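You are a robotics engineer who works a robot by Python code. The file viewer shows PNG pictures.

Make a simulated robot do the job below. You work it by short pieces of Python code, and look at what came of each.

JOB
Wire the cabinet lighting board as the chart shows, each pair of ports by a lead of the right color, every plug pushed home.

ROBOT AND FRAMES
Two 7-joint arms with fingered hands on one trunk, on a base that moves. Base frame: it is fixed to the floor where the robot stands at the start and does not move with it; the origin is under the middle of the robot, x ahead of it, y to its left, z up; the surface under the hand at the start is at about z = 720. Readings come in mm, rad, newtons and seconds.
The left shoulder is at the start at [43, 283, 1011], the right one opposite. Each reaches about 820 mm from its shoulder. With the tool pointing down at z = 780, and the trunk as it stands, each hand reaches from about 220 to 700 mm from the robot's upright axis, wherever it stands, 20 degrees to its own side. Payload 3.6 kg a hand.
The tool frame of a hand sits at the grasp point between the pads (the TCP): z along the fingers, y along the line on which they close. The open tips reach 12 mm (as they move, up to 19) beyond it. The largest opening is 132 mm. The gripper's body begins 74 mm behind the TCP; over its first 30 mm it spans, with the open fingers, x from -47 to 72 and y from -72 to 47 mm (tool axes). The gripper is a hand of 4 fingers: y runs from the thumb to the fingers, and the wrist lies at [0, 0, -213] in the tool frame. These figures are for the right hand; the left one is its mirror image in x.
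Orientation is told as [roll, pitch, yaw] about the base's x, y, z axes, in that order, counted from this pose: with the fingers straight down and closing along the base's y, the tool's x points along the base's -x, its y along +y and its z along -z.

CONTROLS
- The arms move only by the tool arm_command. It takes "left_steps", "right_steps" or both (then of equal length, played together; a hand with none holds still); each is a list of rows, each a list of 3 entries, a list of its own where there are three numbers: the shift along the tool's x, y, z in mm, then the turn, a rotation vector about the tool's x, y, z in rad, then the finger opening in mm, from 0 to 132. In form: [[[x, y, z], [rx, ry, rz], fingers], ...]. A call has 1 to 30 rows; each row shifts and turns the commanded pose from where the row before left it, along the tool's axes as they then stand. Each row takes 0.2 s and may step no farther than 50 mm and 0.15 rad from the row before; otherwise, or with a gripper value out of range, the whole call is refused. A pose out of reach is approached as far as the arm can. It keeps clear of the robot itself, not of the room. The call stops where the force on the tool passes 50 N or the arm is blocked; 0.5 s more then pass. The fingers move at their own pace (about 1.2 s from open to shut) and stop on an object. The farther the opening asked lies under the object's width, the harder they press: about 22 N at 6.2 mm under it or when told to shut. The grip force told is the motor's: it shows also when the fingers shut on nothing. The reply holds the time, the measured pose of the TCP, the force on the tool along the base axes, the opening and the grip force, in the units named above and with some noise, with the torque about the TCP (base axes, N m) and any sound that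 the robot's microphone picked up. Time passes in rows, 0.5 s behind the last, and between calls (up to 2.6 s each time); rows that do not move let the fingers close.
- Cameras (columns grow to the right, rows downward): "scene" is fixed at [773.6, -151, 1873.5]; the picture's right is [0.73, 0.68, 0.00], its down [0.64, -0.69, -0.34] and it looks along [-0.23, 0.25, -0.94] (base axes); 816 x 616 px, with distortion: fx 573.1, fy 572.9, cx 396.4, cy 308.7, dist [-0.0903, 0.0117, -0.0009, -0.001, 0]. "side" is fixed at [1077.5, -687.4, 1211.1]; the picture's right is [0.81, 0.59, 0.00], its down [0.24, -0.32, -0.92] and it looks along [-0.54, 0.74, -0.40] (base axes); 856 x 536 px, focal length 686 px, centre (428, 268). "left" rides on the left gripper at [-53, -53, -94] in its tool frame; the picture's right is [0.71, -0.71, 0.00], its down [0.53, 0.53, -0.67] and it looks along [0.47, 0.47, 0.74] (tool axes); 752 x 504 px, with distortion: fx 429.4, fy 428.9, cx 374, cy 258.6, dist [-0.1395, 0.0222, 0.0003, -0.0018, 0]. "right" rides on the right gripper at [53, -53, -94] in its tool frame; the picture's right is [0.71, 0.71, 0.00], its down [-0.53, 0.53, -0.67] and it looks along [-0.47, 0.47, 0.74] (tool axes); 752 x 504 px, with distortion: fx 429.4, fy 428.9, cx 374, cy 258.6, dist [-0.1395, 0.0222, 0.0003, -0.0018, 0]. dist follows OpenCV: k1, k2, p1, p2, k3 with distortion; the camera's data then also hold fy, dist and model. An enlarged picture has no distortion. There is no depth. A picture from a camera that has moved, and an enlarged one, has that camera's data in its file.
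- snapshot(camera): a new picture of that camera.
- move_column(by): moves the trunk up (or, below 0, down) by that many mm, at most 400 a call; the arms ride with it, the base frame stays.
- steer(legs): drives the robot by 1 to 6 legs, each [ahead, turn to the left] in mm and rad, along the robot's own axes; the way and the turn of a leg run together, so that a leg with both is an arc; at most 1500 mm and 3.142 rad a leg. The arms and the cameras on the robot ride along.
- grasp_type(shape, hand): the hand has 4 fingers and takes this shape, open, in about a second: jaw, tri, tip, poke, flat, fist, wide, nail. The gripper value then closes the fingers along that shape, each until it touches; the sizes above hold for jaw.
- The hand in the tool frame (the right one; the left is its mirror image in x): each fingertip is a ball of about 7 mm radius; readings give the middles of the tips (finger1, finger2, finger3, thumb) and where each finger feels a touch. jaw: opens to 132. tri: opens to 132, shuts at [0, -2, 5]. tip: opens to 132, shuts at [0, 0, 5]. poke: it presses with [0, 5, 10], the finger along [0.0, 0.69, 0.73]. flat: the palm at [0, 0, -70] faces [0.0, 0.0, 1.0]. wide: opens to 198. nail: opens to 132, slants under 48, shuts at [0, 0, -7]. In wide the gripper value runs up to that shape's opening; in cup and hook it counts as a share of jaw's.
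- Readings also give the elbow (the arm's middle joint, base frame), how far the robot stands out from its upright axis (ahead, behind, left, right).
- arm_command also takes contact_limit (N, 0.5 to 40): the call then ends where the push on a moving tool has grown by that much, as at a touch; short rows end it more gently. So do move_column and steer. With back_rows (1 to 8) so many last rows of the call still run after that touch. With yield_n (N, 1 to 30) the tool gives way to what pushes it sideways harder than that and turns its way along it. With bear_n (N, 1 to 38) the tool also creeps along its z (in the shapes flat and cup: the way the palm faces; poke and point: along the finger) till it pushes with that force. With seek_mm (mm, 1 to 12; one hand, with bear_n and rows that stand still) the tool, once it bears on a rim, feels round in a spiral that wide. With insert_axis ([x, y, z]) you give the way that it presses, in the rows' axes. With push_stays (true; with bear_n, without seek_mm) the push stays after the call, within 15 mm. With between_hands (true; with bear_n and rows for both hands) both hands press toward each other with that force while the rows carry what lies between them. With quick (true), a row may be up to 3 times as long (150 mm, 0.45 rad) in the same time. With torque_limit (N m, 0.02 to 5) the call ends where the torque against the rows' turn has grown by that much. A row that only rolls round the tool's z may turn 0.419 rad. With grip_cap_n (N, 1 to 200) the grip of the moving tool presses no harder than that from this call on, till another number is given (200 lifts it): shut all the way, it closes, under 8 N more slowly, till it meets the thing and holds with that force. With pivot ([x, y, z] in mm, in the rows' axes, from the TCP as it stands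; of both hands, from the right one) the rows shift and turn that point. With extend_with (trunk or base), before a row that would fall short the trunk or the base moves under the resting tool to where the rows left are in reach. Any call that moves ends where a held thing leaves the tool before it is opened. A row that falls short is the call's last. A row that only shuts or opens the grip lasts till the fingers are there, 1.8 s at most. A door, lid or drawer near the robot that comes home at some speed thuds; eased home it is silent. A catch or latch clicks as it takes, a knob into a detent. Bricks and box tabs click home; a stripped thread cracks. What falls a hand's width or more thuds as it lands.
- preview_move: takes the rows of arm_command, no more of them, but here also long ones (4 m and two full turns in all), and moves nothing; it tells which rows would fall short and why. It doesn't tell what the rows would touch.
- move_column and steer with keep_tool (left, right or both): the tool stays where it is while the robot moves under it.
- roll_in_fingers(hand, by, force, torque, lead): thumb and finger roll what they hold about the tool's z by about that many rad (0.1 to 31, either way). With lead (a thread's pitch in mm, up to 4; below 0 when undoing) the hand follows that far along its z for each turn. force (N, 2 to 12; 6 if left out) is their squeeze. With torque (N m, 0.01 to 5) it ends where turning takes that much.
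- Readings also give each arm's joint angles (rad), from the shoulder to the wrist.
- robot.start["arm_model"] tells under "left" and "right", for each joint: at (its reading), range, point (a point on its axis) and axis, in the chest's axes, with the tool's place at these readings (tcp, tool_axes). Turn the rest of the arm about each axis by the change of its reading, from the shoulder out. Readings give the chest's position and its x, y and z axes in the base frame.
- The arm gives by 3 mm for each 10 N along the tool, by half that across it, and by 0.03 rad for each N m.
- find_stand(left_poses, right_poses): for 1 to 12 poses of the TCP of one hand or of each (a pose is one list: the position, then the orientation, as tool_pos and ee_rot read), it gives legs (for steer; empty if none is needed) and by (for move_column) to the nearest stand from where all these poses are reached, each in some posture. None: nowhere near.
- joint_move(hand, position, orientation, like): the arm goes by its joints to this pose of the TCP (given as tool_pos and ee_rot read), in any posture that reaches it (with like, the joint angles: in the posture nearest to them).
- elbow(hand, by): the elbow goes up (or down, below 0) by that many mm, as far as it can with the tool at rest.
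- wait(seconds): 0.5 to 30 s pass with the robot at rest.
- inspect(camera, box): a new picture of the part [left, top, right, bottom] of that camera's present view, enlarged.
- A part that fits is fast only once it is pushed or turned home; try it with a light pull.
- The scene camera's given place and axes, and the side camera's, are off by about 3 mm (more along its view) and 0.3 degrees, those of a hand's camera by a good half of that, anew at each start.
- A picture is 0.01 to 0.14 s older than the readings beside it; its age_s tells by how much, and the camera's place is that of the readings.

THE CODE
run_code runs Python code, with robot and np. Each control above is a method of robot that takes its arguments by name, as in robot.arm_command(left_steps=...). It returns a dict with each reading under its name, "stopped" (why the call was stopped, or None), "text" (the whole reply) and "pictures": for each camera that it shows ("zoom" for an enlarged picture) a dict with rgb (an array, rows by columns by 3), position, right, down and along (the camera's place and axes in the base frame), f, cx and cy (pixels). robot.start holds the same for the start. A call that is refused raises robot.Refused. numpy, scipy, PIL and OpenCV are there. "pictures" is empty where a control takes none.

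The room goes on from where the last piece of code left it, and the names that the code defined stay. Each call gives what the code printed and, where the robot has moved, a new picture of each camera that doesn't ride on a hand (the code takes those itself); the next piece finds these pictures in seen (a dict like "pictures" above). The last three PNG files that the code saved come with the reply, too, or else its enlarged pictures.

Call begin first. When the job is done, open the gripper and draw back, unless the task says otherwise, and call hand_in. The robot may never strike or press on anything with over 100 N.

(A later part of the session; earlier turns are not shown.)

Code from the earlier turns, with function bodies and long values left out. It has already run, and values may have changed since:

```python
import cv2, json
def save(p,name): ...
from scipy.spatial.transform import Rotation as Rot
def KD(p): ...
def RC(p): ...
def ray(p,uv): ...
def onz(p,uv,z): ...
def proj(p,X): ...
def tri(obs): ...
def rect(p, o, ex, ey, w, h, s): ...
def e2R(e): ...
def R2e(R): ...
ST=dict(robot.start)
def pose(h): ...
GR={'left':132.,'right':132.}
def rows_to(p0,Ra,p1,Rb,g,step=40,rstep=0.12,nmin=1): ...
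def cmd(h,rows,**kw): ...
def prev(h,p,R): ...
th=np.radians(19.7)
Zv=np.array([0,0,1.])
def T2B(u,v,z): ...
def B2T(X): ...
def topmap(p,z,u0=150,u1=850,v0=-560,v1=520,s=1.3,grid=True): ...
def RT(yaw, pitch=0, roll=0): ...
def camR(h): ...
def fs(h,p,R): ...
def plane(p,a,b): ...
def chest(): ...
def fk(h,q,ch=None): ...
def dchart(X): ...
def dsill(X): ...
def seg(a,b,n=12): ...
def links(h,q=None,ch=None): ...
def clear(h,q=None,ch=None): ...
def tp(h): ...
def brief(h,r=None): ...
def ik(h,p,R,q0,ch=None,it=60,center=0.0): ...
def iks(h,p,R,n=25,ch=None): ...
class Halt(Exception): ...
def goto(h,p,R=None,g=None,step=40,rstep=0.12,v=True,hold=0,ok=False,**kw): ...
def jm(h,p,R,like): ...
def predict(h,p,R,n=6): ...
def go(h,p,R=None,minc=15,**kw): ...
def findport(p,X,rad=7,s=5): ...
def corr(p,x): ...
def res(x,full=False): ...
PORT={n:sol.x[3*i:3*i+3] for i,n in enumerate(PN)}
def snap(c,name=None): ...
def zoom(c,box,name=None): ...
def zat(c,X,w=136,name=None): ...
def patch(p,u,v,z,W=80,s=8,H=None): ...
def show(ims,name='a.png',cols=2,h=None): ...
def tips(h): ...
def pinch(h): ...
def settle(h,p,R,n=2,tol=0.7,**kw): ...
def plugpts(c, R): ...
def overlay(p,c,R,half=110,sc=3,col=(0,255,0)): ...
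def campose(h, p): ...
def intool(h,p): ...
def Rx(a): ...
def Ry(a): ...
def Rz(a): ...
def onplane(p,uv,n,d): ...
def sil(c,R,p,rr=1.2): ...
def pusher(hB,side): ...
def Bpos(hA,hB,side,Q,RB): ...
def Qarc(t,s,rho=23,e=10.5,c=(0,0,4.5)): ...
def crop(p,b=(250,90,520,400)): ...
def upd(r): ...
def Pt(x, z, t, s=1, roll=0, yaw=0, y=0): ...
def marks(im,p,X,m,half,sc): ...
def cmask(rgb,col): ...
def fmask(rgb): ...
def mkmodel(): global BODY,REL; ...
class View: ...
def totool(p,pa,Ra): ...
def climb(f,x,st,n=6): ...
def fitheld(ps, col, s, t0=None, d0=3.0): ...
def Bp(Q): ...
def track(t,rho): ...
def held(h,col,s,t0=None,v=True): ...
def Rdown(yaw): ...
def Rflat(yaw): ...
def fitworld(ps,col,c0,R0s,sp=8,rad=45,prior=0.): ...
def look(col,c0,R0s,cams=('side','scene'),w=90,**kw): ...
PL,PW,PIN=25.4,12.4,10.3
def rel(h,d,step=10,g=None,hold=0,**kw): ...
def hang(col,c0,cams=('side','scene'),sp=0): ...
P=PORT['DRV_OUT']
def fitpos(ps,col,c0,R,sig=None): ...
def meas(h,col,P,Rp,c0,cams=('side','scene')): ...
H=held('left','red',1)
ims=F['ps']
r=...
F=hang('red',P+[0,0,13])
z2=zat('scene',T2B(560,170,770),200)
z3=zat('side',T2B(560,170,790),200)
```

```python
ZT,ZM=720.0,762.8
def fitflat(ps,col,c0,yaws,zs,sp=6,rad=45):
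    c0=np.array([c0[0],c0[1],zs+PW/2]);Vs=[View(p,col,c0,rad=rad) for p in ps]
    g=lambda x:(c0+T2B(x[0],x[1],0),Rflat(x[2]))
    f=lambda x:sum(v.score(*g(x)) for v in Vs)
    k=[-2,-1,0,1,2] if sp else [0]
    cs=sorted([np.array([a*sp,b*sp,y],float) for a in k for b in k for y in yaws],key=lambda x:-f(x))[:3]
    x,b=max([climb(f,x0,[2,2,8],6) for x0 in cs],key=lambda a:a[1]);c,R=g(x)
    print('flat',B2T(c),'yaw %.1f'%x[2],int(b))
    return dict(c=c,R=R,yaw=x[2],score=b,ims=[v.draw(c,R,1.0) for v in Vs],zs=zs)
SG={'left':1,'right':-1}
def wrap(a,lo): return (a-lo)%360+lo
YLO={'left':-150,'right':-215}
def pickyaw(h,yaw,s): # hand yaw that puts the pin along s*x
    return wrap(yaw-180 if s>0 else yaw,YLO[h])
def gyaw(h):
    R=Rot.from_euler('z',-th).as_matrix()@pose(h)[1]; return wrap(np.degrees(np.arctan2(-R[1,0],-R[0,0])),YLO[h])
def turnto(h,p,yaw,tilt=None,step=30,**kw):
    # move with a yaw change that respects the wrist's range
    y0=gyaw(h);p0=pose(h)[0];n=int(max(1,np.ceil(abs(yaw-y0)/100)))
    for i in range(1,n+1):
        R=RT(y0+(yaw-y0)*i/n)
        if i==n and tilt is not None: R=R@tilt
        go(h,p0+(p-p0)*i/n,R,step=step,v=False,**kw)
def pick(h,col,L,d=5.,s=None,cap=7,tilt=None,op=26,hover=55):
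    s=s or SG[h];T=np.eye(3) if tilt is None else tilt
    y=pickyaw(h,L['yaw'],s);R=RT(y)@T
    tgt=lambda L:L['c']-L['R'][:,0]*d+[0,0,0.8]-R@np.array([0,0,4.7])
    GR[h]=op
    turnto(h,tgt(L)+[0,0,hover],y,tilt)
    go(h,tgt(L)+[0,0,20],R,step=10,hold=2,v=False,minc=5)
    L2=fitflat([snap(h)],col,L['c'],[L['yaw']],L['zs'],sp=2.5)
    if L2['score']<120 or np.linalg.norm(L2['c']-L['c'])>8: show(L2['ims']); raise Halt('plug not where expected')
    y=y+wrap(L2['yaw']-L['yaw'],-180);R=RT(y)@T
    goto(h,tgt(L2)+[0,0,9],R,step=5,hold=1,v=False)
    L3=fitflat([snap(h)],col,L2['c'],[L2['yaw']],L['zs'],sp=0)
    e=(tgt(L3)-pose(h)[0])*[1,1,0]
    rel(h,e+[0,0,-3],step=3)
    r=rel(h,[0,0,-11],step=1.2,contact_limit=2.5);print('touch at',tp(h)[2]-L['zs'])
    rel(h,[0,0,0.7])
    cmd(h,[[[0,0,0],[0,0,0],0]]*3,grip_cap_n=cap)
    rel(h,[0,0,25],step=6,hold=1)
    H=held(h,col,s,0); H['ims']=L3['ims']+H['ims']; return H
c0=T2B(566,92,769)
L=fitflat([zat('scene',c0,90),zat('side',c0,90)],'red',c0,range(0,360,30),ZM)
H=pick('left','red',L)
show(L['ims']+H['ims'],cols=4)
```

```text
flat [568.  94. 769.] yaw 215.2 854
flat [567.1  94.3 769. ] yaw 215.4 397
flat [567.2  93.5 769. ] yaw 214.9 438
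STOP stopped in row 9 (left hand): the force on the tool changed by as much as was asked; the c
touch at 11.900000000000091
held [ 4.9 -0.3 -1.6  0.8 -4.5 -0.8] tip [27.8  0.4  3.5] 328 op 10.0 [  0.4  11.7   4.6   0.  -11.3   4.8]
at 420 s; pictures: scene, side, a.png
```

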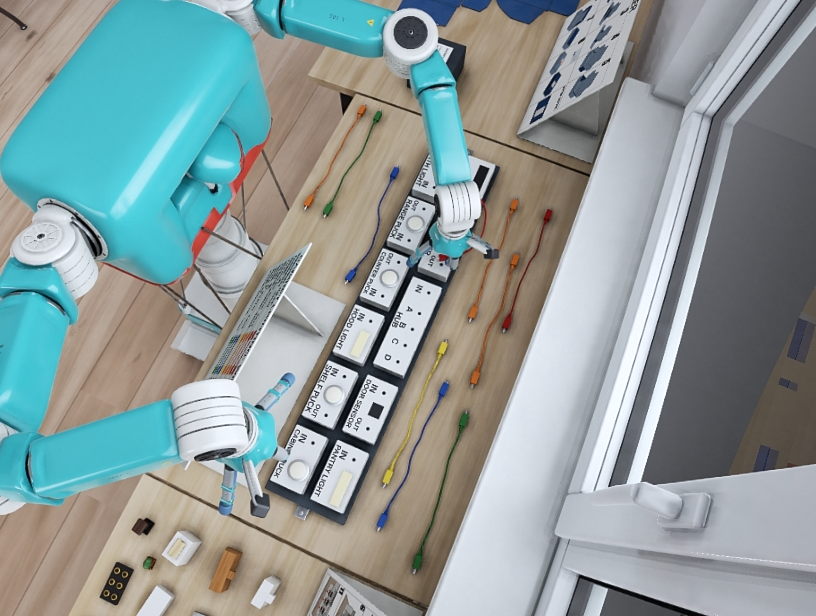

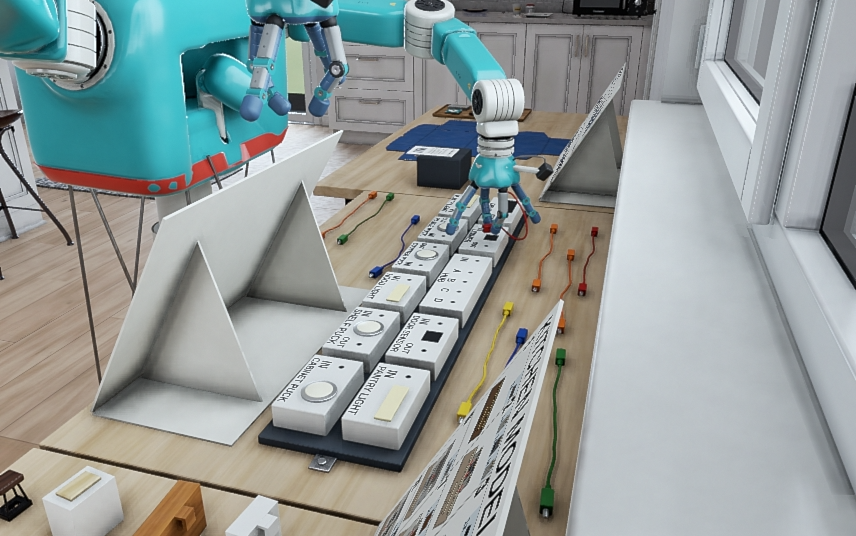

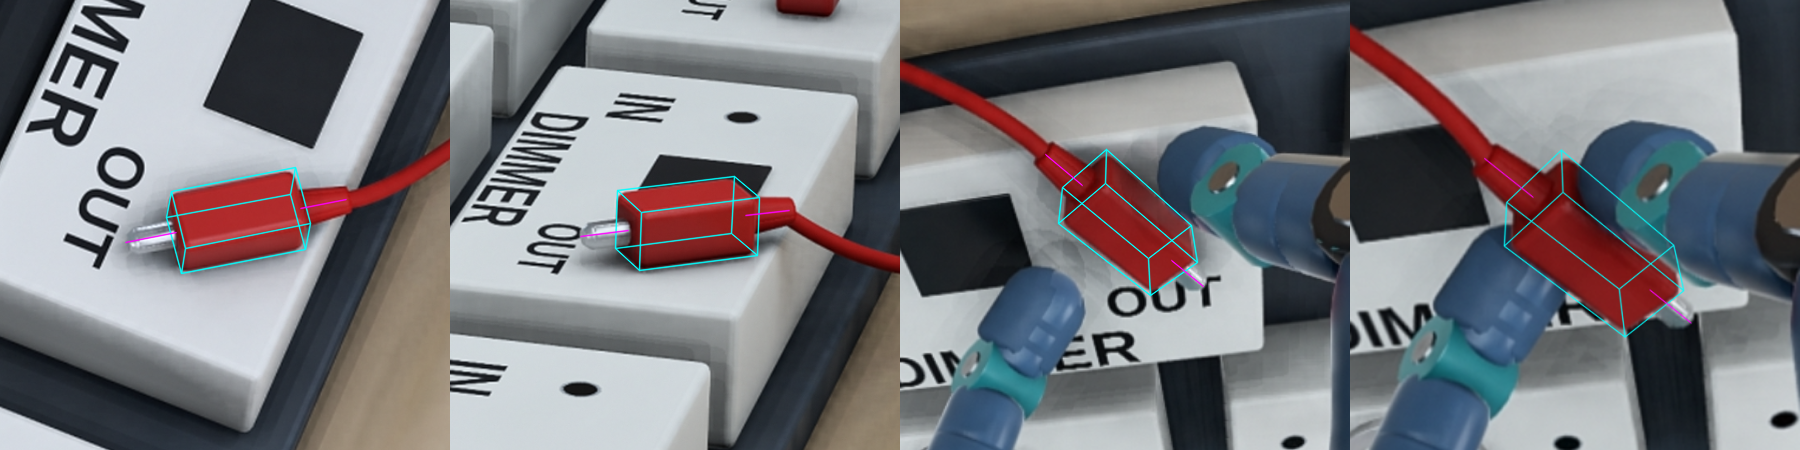

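```python
OT={'left':'right','right':'left'}
def pivot(h,col,H,s,RB,ys=-1,cap=4,goal=92,cap2=9,verbose=True):
    # h holds; the other hand pushes with an idle finger that comes from side ys of h's y axis
    b=OT[h];pa,Ra=pose(h)
    side=1 if (RB[:,0]@Ra[:,1])*(-ys)>0 else -1
    PBv=np.array([93.*side,0,-6.5])-5*np.array([0.64*side,0,0.77])
    Bq=lambda Q:pa+Ra@np.array(Q,float)-RB@PBv
    d,n,t=H['x'][:3]
    q0=Qarc(t-18,s,d+PL/2+8,12)
    if t<25: q0=np.array([s*max(29,d+24),0,-14+t*0.4])
    go(b,Bq(q0+[s*3,ys*65,0]),RB,step=30,v=False)
    go(b,Bq(q0),RB,step=10,v=False,contact_limit=6)
    cmd(h,[[[0,0,0],[0,0,0],0]],grip_cap_n=cap)
    ims=[];tc=t+5;cur=Bq(q0);cur=pose(b)[0]
    for k in range(16):
        rho=H['x'][0]+PL/2+5.5
        tgt=Bq(Qarc(tc,s,rho,8.5)); rel(b,tgt-cur,step=3,hold=1);cur=tgt
        H=held(h,col,s,None,v=False);ims.append(H['ims'][0]);t=H['x'][2]
        if verbose: print('%3d'%tc,H['x'],int(H['score']),'op',ST[h+'_opening'],'F',np.linalg.norm(ST[b+'_contact_force']).round(1),tips(b)[0 if tips(b)[0][0]*side>0 else 2][[0,2]])
        if t>goal-2.5: break
        if tc-t>48 or ST[h+'_opening']<2.5: show(ims,cols=5,h=330); raise Halt('pivot lost')
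        tc+=min(18,max(4,(goal-t)*0.9))
    cmd(h,[[[0,0,0],[0,0,0],0]]*2,grip_cap_n=cap2)
    tgt=Bq([s*26,ys*5,33]); rel(b,tgt-cur,step=4);cur=tgt
    tgt=Bq([s*26,ys*60,15]); rel(b,tgt-cur,step=20)
    H=held(h,col,s);H['seq']=ims+H['ims'];return H
rel('left',[0,0,40],step=15)
go('left',T2B(500,150,850),RT(0)@Rx(40),step=20,hold=1)
go('right',T2B(560,-300,1080),RT(90),v=False);go('right',T2B(560,-160,920),RT(90),v=False)
H=held('left','red',1)
H=pivot('left','red',H,1,RT(90))
show(H['seq'],cols=5,h=330)
```

```text
l [499.  149.7 848.8] rpy [-39.9  -0.5   0. ] F [ 0.1 -0.1  0.4] op 10.0 gf 7.2 clr 239 194 q [ 1.1  1.1 -1.2  1.7 -1.2  0.9 -0.9]  
held [ 5.1 -0.3  1.3  0.7 -3.5  0.5] tip [28.1  0.9  4.8] 323 op 10.0 [ 0.4 11.7  4.6 -0.4 -9.8  5.1]
  6 [ 3.9 -0.7  6.8  0.7 -5.5  3.4] 302 op 9.3 F 0.9 [-96.1  -8.9]
 24 [ 4.6 -0.7 10.   0.3 -6.1 -0.8] 271 op 9.3 F 1.6 [-96.1  -8.9]
 42 [ 4.3  0.  41.   0.5  0.7  1. ] 165 op 8.4 F 1.4 [-93.2  -6.1]
 60 [ 0.   0.9 61.   0.4  3.2  1.9] 139 op 8.4 F 0.6 [-94.4  -7.2]
 78 [-2.   2.1 72.9  0.1 -2.7 -0.6] 202 op 8.3 F 0.9 [-98.8 -11.5]
 95 [ 0.2  3.5 95.5  0.5 -0.9 -0. ] 301 op 8.3 F 1.2 [-98.1 -10.5]
held [-1.1  4.3 94.9  0.  -4.2  0.4] tip [-6.2 -0.  25.9] 297 op 7.7 [ 0.3  8.9  4.4  0.2 -6.8  4.7]
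at 443 s; pictures: scene, side, a.png
```

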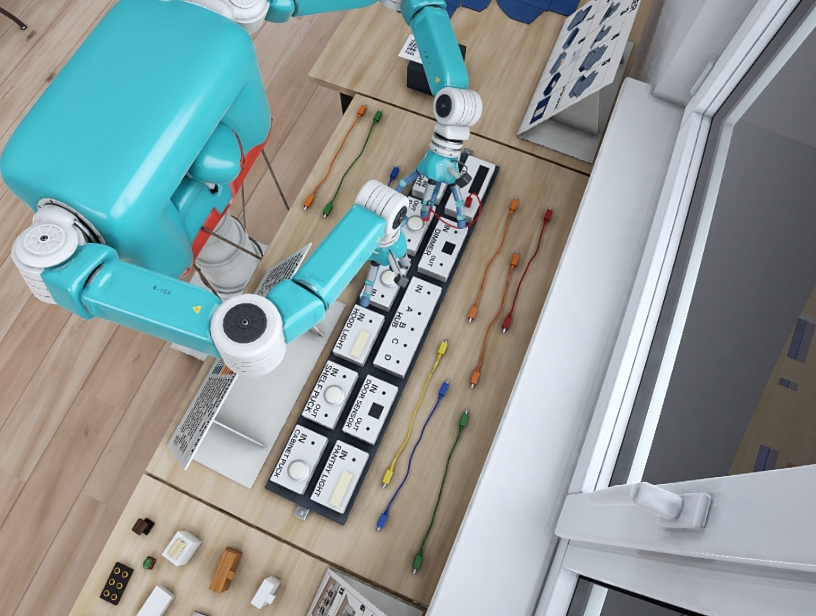

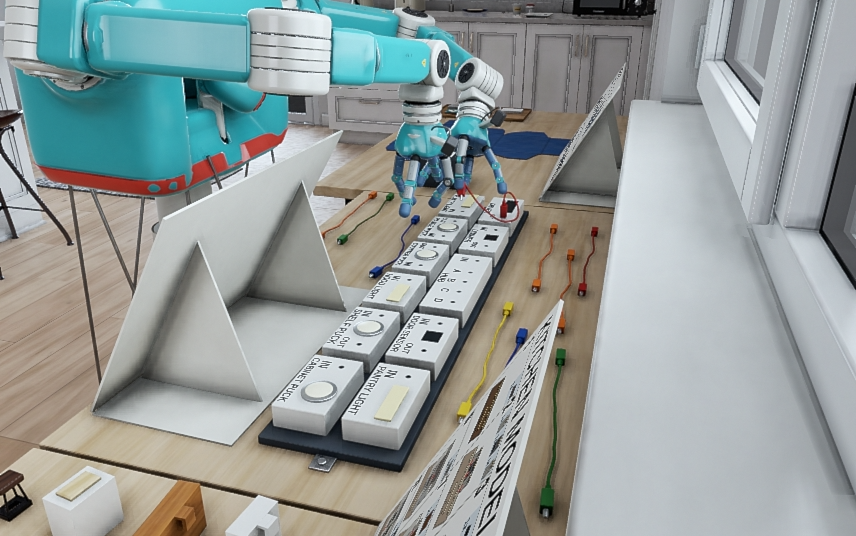

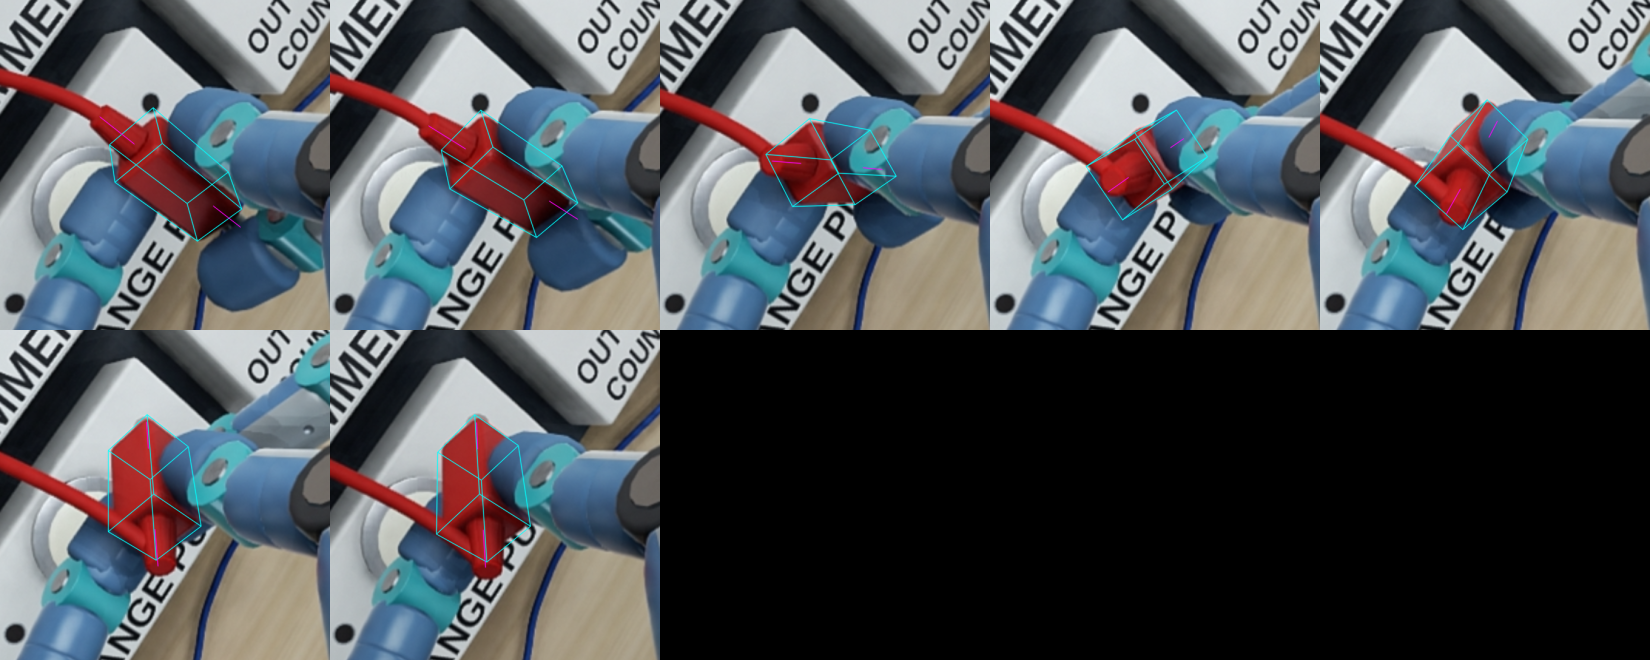

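```python
def parkR(): 
    go('right',T2B(545,-130,930),pose('right')[1],v=False); go('right',T2B(560,-220,1010),None,v=False); go('right',T2B(470,-400,1090),None,v=False)
def hover(h,col,port,s,yaw,cams=('side','scene'),maxt=12):
    P=PORT[port];H=held(h,col,s)
    for k in range(2):
        t=H['x'][2]; a=np.clip((90-t),-maxt,maxt); Rh=RT(yaw)@Ry(-s*a)
        tipT=np.array([H['tip'][0],0,H['tip'][2]+1.8])
        if k==0: turnto(h,P+[0,0,40]-Rh@tipT,yaw,Ry(-s*a),step=20); H=held(h,col,s)
    go(h,P+[0,0,4.5]-Rh@tipT,Rh,step=6,hold=2,v=False,minc=3)
    return centre(h,col,port,s,cams)
def centre(h,col,port,s,cams=('side','scene'),n=5):
    P=PORT[port];H=held(h,col,s,v=False);tipT=np.array([H['tip'][0],0,H['tip'][2]+1.8]);hist=[]
    for it in range(n):
        pa,Ra=pose(h);Rp=Ra@H['R'];e0=pa+Ra@tipT-P
        ps=[zat(c,P+[0,0,20],75) if c in('side','scene') else snap(c) for c in cams]
        F=fitpos(ps,col,P+e0-Rp[:,0]*(PL/2+PIN),Rp,sig=1.0);e=F['tip']-P
        print('  by pose',B2T(e0),'by cams',B2T(e),int(F['score']))
        F['e']=e;F['H']=H;F['ps']=ps
        if np.hypot(e[0],e[1])<0.6 or it==n-1: break
        rel(h,-e*[0.85,0.85,0],hold=2)
    return F
parkR()
F=hover('left','red','DIM_IN',1,0)
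show(F['ims']+F['H']['ims'],cols=3)
```

```text
held [-1.6  4.6 94.2 -0.3 -2.6 -0. ] tip [-6.1 -0.3 25.5] 296 op 7.7 [ 0.3  8.9  4.4  0.2 -6.8  4.7]
held [ 0.4  3.7 94.9  0.3  1.2  0.7] tip [-5.7  0.3 27.5] 284 op 7.7 [ 0.3  8.9  4.4  0.2 -6.8  4.7]
  by pose [ 1.2 -0.   4.6] by cams [10.1  4.   9.2] 111
  by pose [-7.  -2.2  4.3] by cams [-7.3 -0.8  2.3] -56
  by pose [-2.1 -3.7  3.7] by cams [7.2 0.7 6.7] -30
  by pose [-8.3 -3.2  4.3] by cams [-7.7 -1.4  2.3] -57
  by pose [-2.2 -2.4  3.5] by cams [7.1 2.4 6.7] -17
at 454 s; pictures: scene, side, a.png
```

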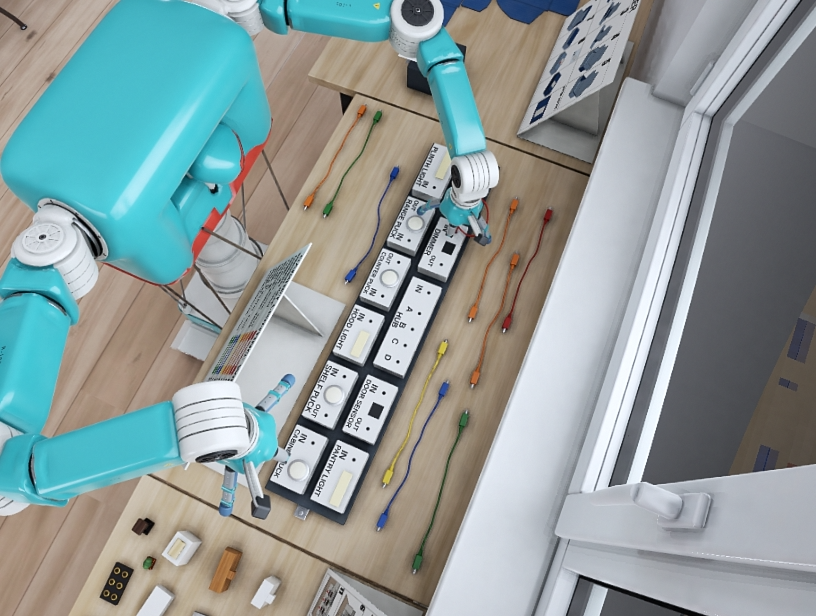

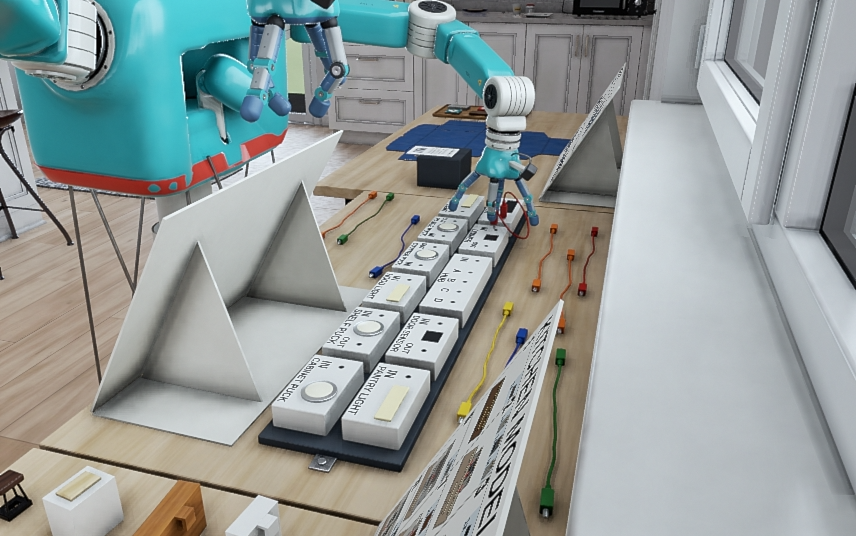

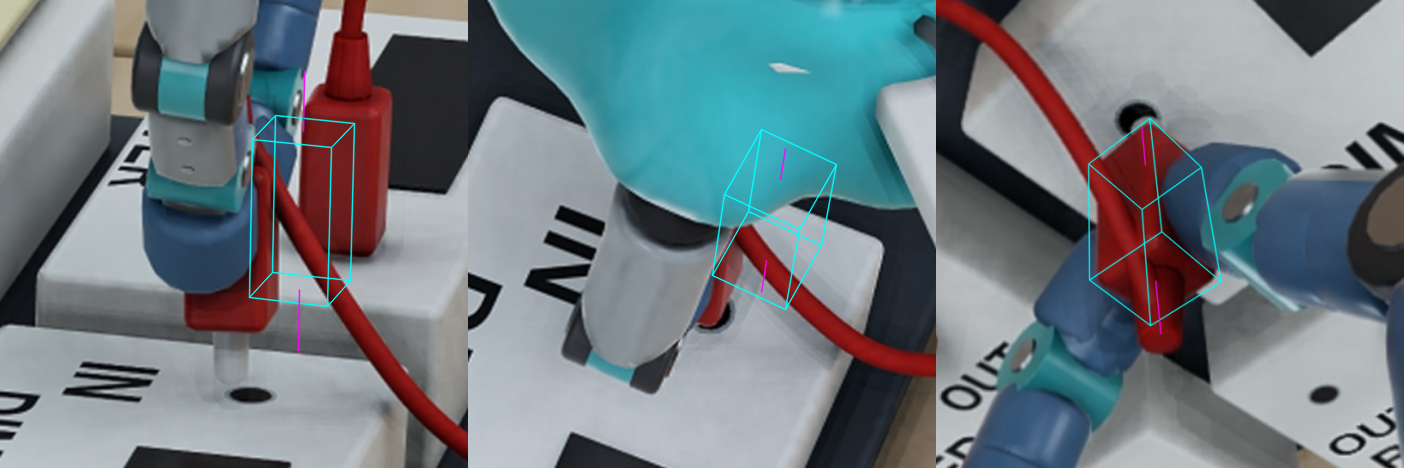

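```python
def frontfit(p,col,c0,R,lim=4.0):
    v=View(p,col,c0+R[:,0]*10,wf=0.,rad=22)
    B_=BODY[BODY[:,0]>0];B_=np.r_[B_,B_-[5.5,0,0]]
    d=c0-p['position'];d/=np.linalg.norm(d);a=np.cross(d,Zv);a/=np.linalg.norm(a);b=np.cross(a,d)
    def mk(x):
        m=np.zeros((v.N,v.N),np.uint8);cv2.fillConvexPoly(m,cv2.convexHull(np.round(v.px(c0+a*x[0]+b*x[1]+B_@R.T)*16).astype(np.int32)),255,cv2.LINE_AA,4);return m
    # weight rises toward the front so that the outline settles on the front edge
    def f(x): return (mk(x)*v.w).sum()/255/25-0.4*x[0]**2-0.25*x[1]**2-5.0*x[1]-(1e3 if np.abs(x).max()>lim else 0)
    x0=max([np.array([i,j],float) for i in(-3,-1.5,0,1.5,3) for j in(-3,-1.5,0,1.5,3)],key=f)
    x,s_=climb(f,x0,[0.8,0.8],5);m=mk(x)>128
    return a,b,x,(v.cm&m).sum()/m.sum(),((v.w<-0.5)&m).sum()/m.sum(),v.draw(c0+a*x[0]+b*x[1],R,2.0)
def measure(h,col,port,s,H=None,fixed=('side',)):
    P=PORT[port];p=snap(h);H=fitheld([intool(h,p)],col,s,90)
    pa,Ra=pose(h);Rp=Ra@H['R'];tipT=np.array([H['tip'][0],0,H['tip'][2]+1.8]);e0=pa+Ra@tipT-P
    Am=[np.diag([1/1.,1/1.,1/1.7])];bm=[Am[0]@e0];txt='pose %s'%B2T(e0);ims=list(H['ims'])
    f=findport(p,P,rad=4) if e0[2]>11 else None
    if f is not None and 5.6<f[2]<7.8:
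        pc,Rc=campose(h,p);eh=pc+Rc@H['tip']-f[1]
        d=P-p['position'];d/=np.linalg.norm(d);a=np.cross(d,Zv);a/=np.linalg.norm(a);b=np.cross(a,d)
        Am.append(np.array([a/0.5,b/1.2]));bm.append(Am[-1]@eh);txt+=' hand %.1f'%(a@(eh-e0))
    for c in fixed:
        z=zat(c,P+e0+[0,0,10],70) if c in('side','scene') else snap(c)
        a,b,x,fr,bad,im=frontfit(z,col,P+e0-Rp[:,0]*(PL/2+PIN),Rp);ims.append(im);txt+=' %s %s %.2f %.2f'%(c,x,fr,bad)
        if fr>0.4 and bad<0.12 and np.abs(x).max()<3.8:
            Am.append(np.array([a/0.35,b/0.8]));bm.append(Am[-1]@(e0+a*x[0]+b*x[1]))
        else: txt+=' (rejected)'
    e=np.linalg.lstsq(np.vstack(Am),np.concatenate(bm),rcond=None)[0]
    print('  e',B2T(e),'|',txt,'| t %.0f'%H['x'][2],'ax',np.round(B2T(Rp[:,0])[:2]*57))
    return dict(e=e,ims=ims,H=H)
rel('left',T2B(2,2.4,13.5),step=5,hold=2)
for it in range(3):
    M=measure('left','red','DIM_IN',1)
    if np.hypot(*M['e'][:2])<0.6: break
    rel('left',-M['e']*[0.85,0.85,0],hold=2)
show(M['ims'])
```

```text
e [ 0.5 -0.1 17. ] | pose [ 1.3  1.1 17.4] hand -1.8 side [ 4.  -1.8] 0.91 0.02 (rejected) | t 96 ax [ 1. -0.]
at 455 s; pictures: scene, side, a.png
```

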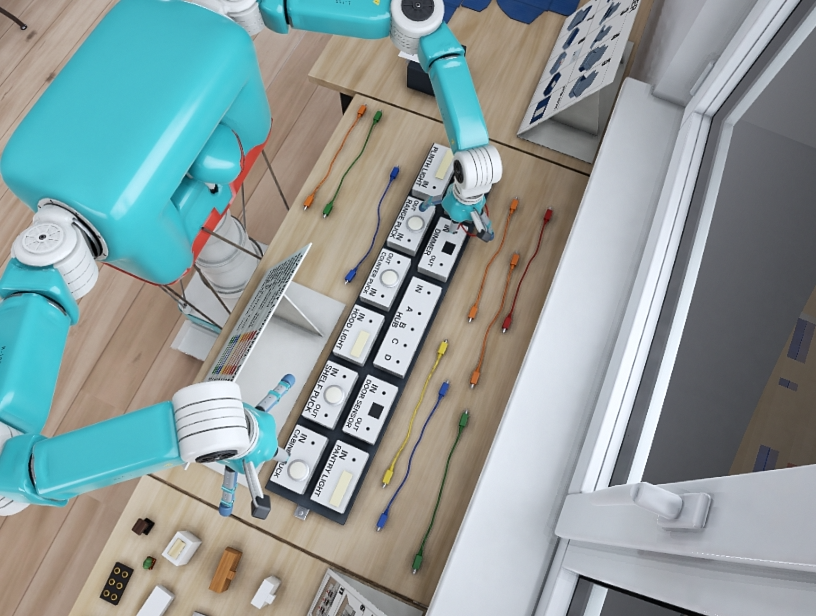

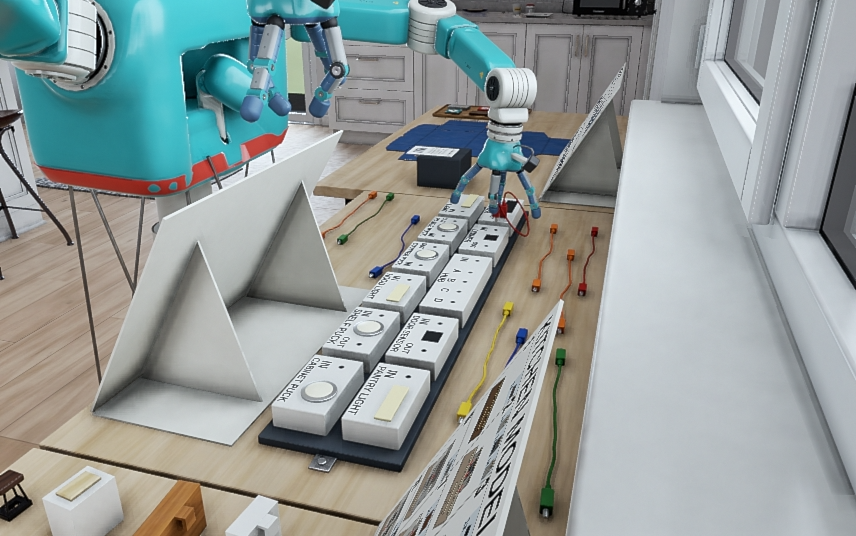

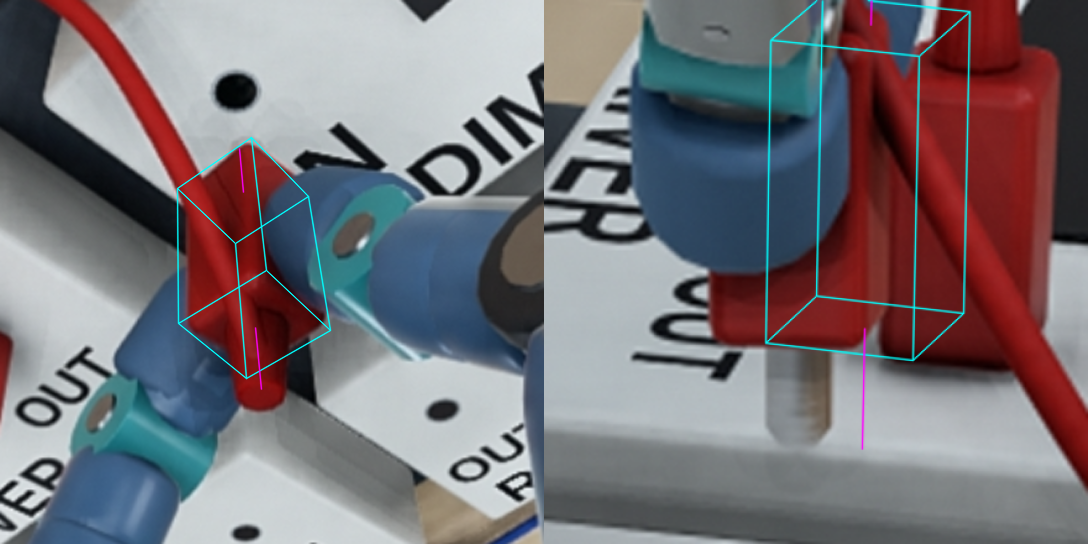

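```python
def Fz(h): return ST[h+'_contact_force'][2]
def push(h,fmax,nmax,dz=1.8,zmin=None,v=True):
    out=[]
    for i in range(nmax):
        Fl=np.array(ST[h+'_contact_force'])*[1,1,0]
        if np.linalg.norm(Fl)<1.2: Fl*=0
        rel(h,np.array([0,0,-dz])+0.12*Fl,step=0.9,hold=2)
        out.append((round(tp(h)[2]-ZM,1),round(Fz(h),1)))
        if Fz(h)>fmax or (zmin is not None and tp(h)[2]<zmin): break
    if v: print('  push',' '.join('%.1f/%.1f'%o for o in out),'F',B2T(ST[h+'_contact_force']),'T',ST[h+'_torque'])
    return out
def enter(h,col,port,s,M):
    P=PORT[port];z0=tp(h)[2]-M['e'][2]   # TCP height at which the tip meets the top
    cmd(h,[[[0,0,0],[0,0,0],0]],grip_cap_n=15)
    rel(h,[0,0,-(M['e'][2]-3)],step=3,hold=1)
    push(h,5.5,8,dz=1.6,zmin=z0-5.5)
    dep=z0-tp(h)[2];print('  depth about %.1f'%dep); return z0,dep
z0,dep=enter('left','red','DIM_IN',1,M)
H=held('left','red',1)
show([zat('side',PORT['DIM_IN']+[0,0,15],60)]+H['ims'])
```

```text
push 30.9/0.0 30.4/0.5 28.0/2.6 26.5/3.1 26.9/4.0 25.0/4.2 24.3/7.2 F [-0.9  1.8  7.2] T [0.06, 0.01, 0.03]
  depth about 5.4
held [-1.5  4.2 96.6  0.2  0.2  0.7] tip [-6.6  0.2 25.4] 289 op 7.6 [ 0.3  8.2  4.  -0.1 -7.   4.5]
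at 463 s; pictures: scene, side, a.png
```

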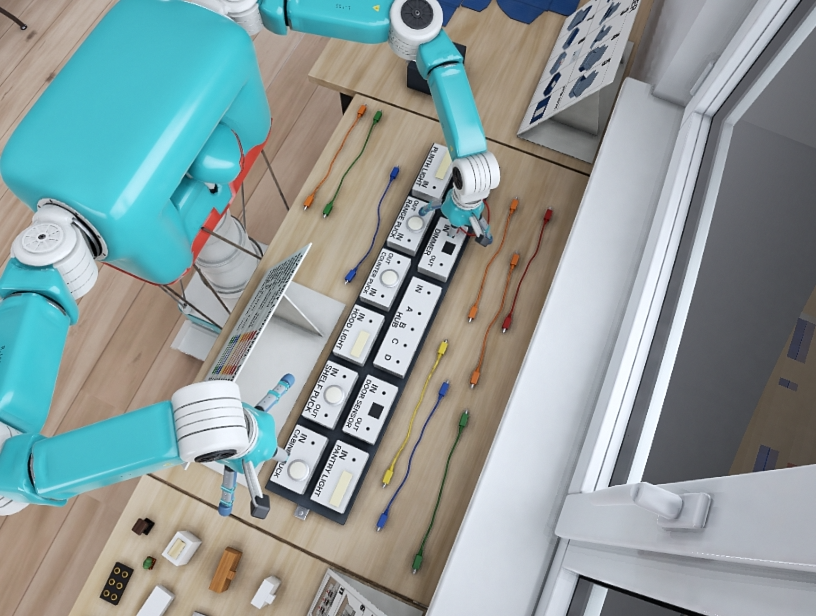

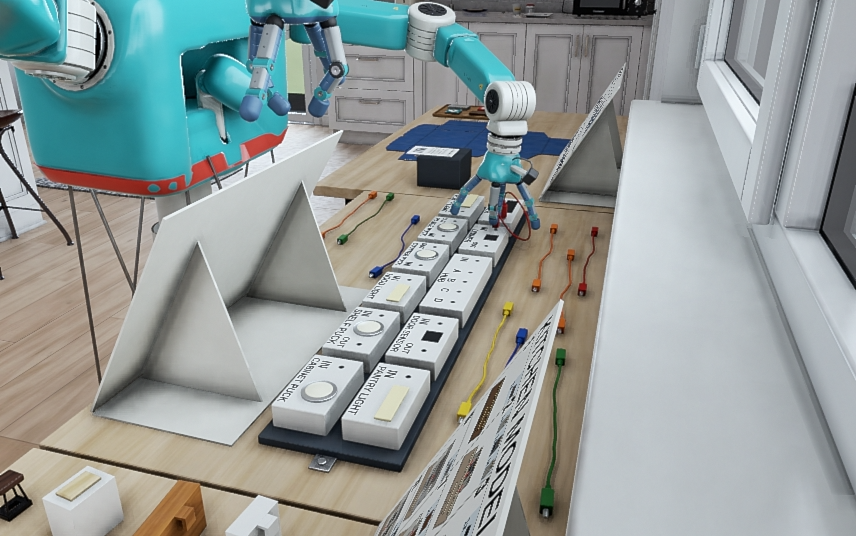

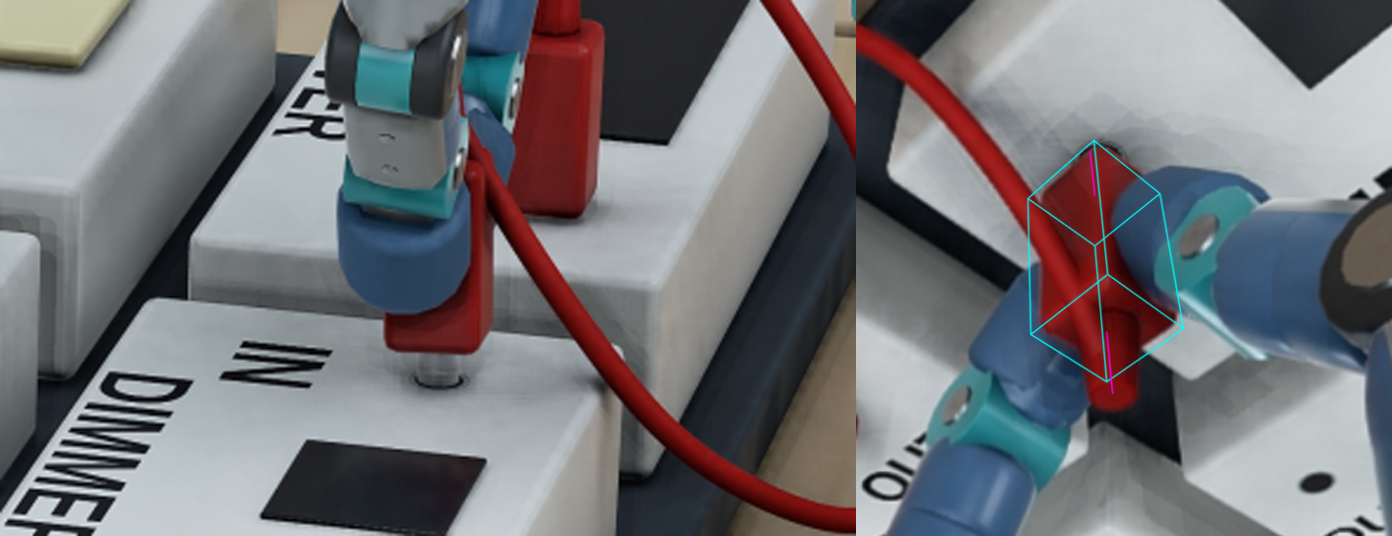

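```python
def home(h,z0):
    cmd(h,[[[0,0,0],[0,0,0],0]],grip_cap_n=200)
    push(h,17,12,dz=1.9); print('  depth about %.1f'%(z0-tp(h)[2]))
def release(h,op=32,up=85):
    for i in range(5):
        if Fz(h)<4: break
        rel(h,[0,0,min(5,Fz(h)*0.35)],step=3,hold=1)
    cmd(h,[[[0,0,0],[0,0,0],op]]*3)
    rel(h,[0,0,up],step=12)
def seat(col,port,cams=('side','scene')):
    P=PORT[port];ps=[zat(c,P+[0,0,15],70) for c in cams];Vs=[View(p,col,P+[0,0,15],wf=-0.3,rad=30) for p in ps]
    f=lambda x:sum(v.score(P+[0,0,PL/2+x[0]],Rdown(x[1])) for v in Vs)
    x0=max([np.array([g,y],float) for g in(0,2,4,6) for y in range(0,90,15)],key=f);x,b=climb(f,x0,[1,8],6)
    print(port,col,'gap %.1f yaw %.0f score %d'%(x[0],x[1],b)); return x,[v.draw(P+[0,0,PL/2+x[0]],Rdown(x[1]),1.3) for v in Vs]
home('left',z0); z=zat('side',PORT['DIM_IN']+[0,0,15],60)
release('left'); go('left',T2B(480,300,920),RT(0))
x,ims=seat('red','DIM_IN');x,ims2=seat('red','DRV_OUT')
show([z]+ims+ims2,cols=3,h=400)
```

```text
push 23.8/7.1 22.4/12.3 23.4/12.7 21.1/8.6 20.8/14.1 20.6/14.7 18.1/16.1 17.2/19.2 F [ 0.5  0.5 19.2] T [0.13, 0.08, 0.02]
  depth about 12.5
l [479.7 300.5 919. ] rpy [-0.2  0.2 -0.1] F [ 0.2  0.6 -0.5] op 31.3 gf 0.0 clr 324 224 q [ 1.5  1.3 -1.4  1.9 -1.4  1.4 -0.7]  
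DIM_IN red gap 1.5 yaw 2 score 697
DRV_OUT red gap -0.0 yaw 4 score 698
at 480 s; pictures: scene, side, a.png
```

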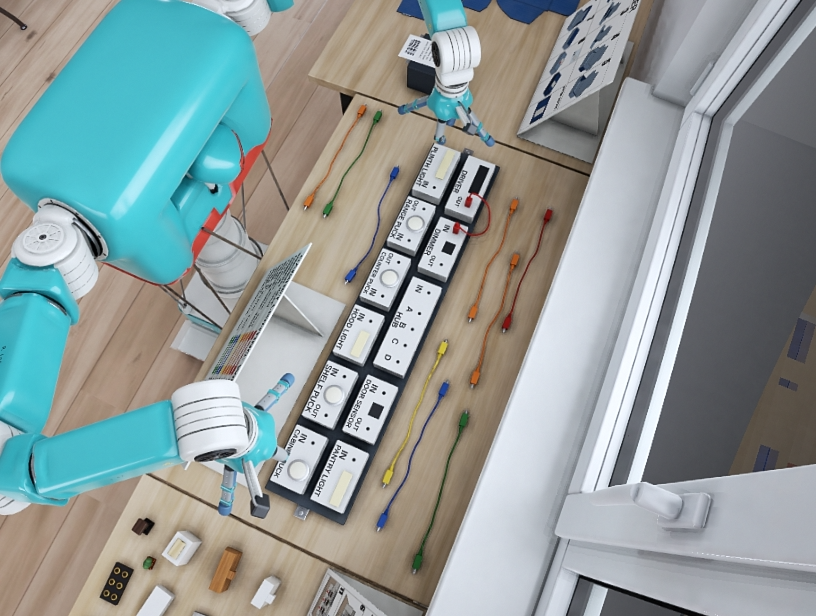

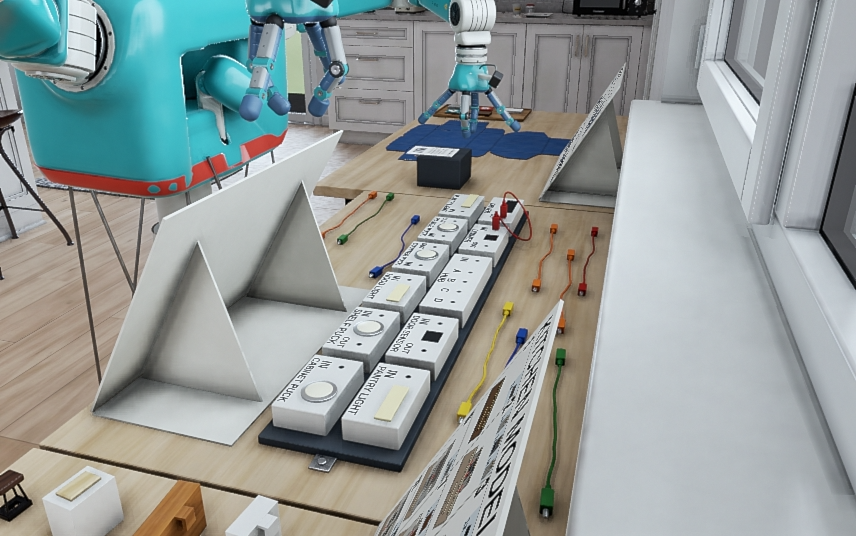

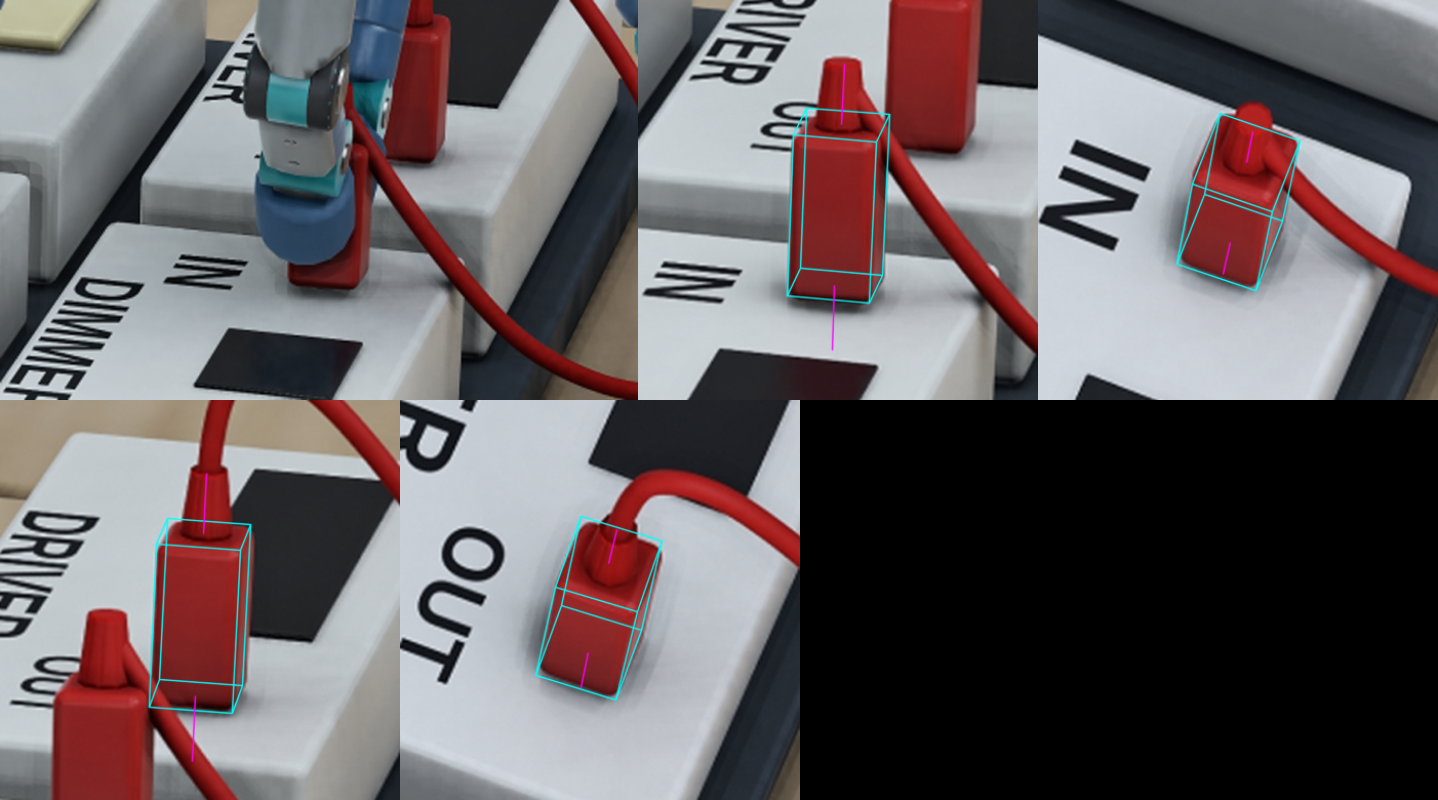

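```python
def reseat(h,col,port,yaw,gap=1.5,fmax=19,approach=True):
    P=PORT[port];GR[h]=28
    if approach: turnto(h,P+[0,0,95],yaw)
    go(h,P+[0,0,gap+32],RT(yaw),step=10,hold=1,v=False,minc=3)
    rel(h,P+[0,0,gap+23]-pose(h)[0],step=4,hold=2)
    cmd(h,[[[0,0,0],[0,0,0],0]]*3,grip_cap_n=200); print('  regrip',tp(h)-B2T(P),pinch(h),B2T(ST[h+'_contact_force']))
    push(h,fmax,12,dz=1.9)
    release(h)
reseat('left','red','DIM_IN',0); go('left',T2B(480,300,920),RT(0))
x,ims=seat('red','DIM_IN')
show(ims,cols=3,h=500)
```

```text
regrip [ 1.5  0.  24.4] [0.2 1.8 4.5] [0.  0.9 0.1]
  push 24.0/0.8 24.4/4.1 24.1/5.6 23.0/8.7 22.6/10.5 23.5/12.1 23.1/15.0 22.7/18.7 22.3/21.6 F [-1.8  2.2 21.6] T [0.07, 0.04, 0.01]
l [480.6 301.8 919.4] rpy [0.1 0.  0.1] F [-0.7  1.2  0.6] op 33.4 gf 0.1 clr 326 222 q [ 1.5  1.3 -1.4  1.9 -1.5  1.4 -0.7]  
DIM_IN red gap 0.1 yaw 3 score 684
at 505 s; pictures: scene, side, a.png
```

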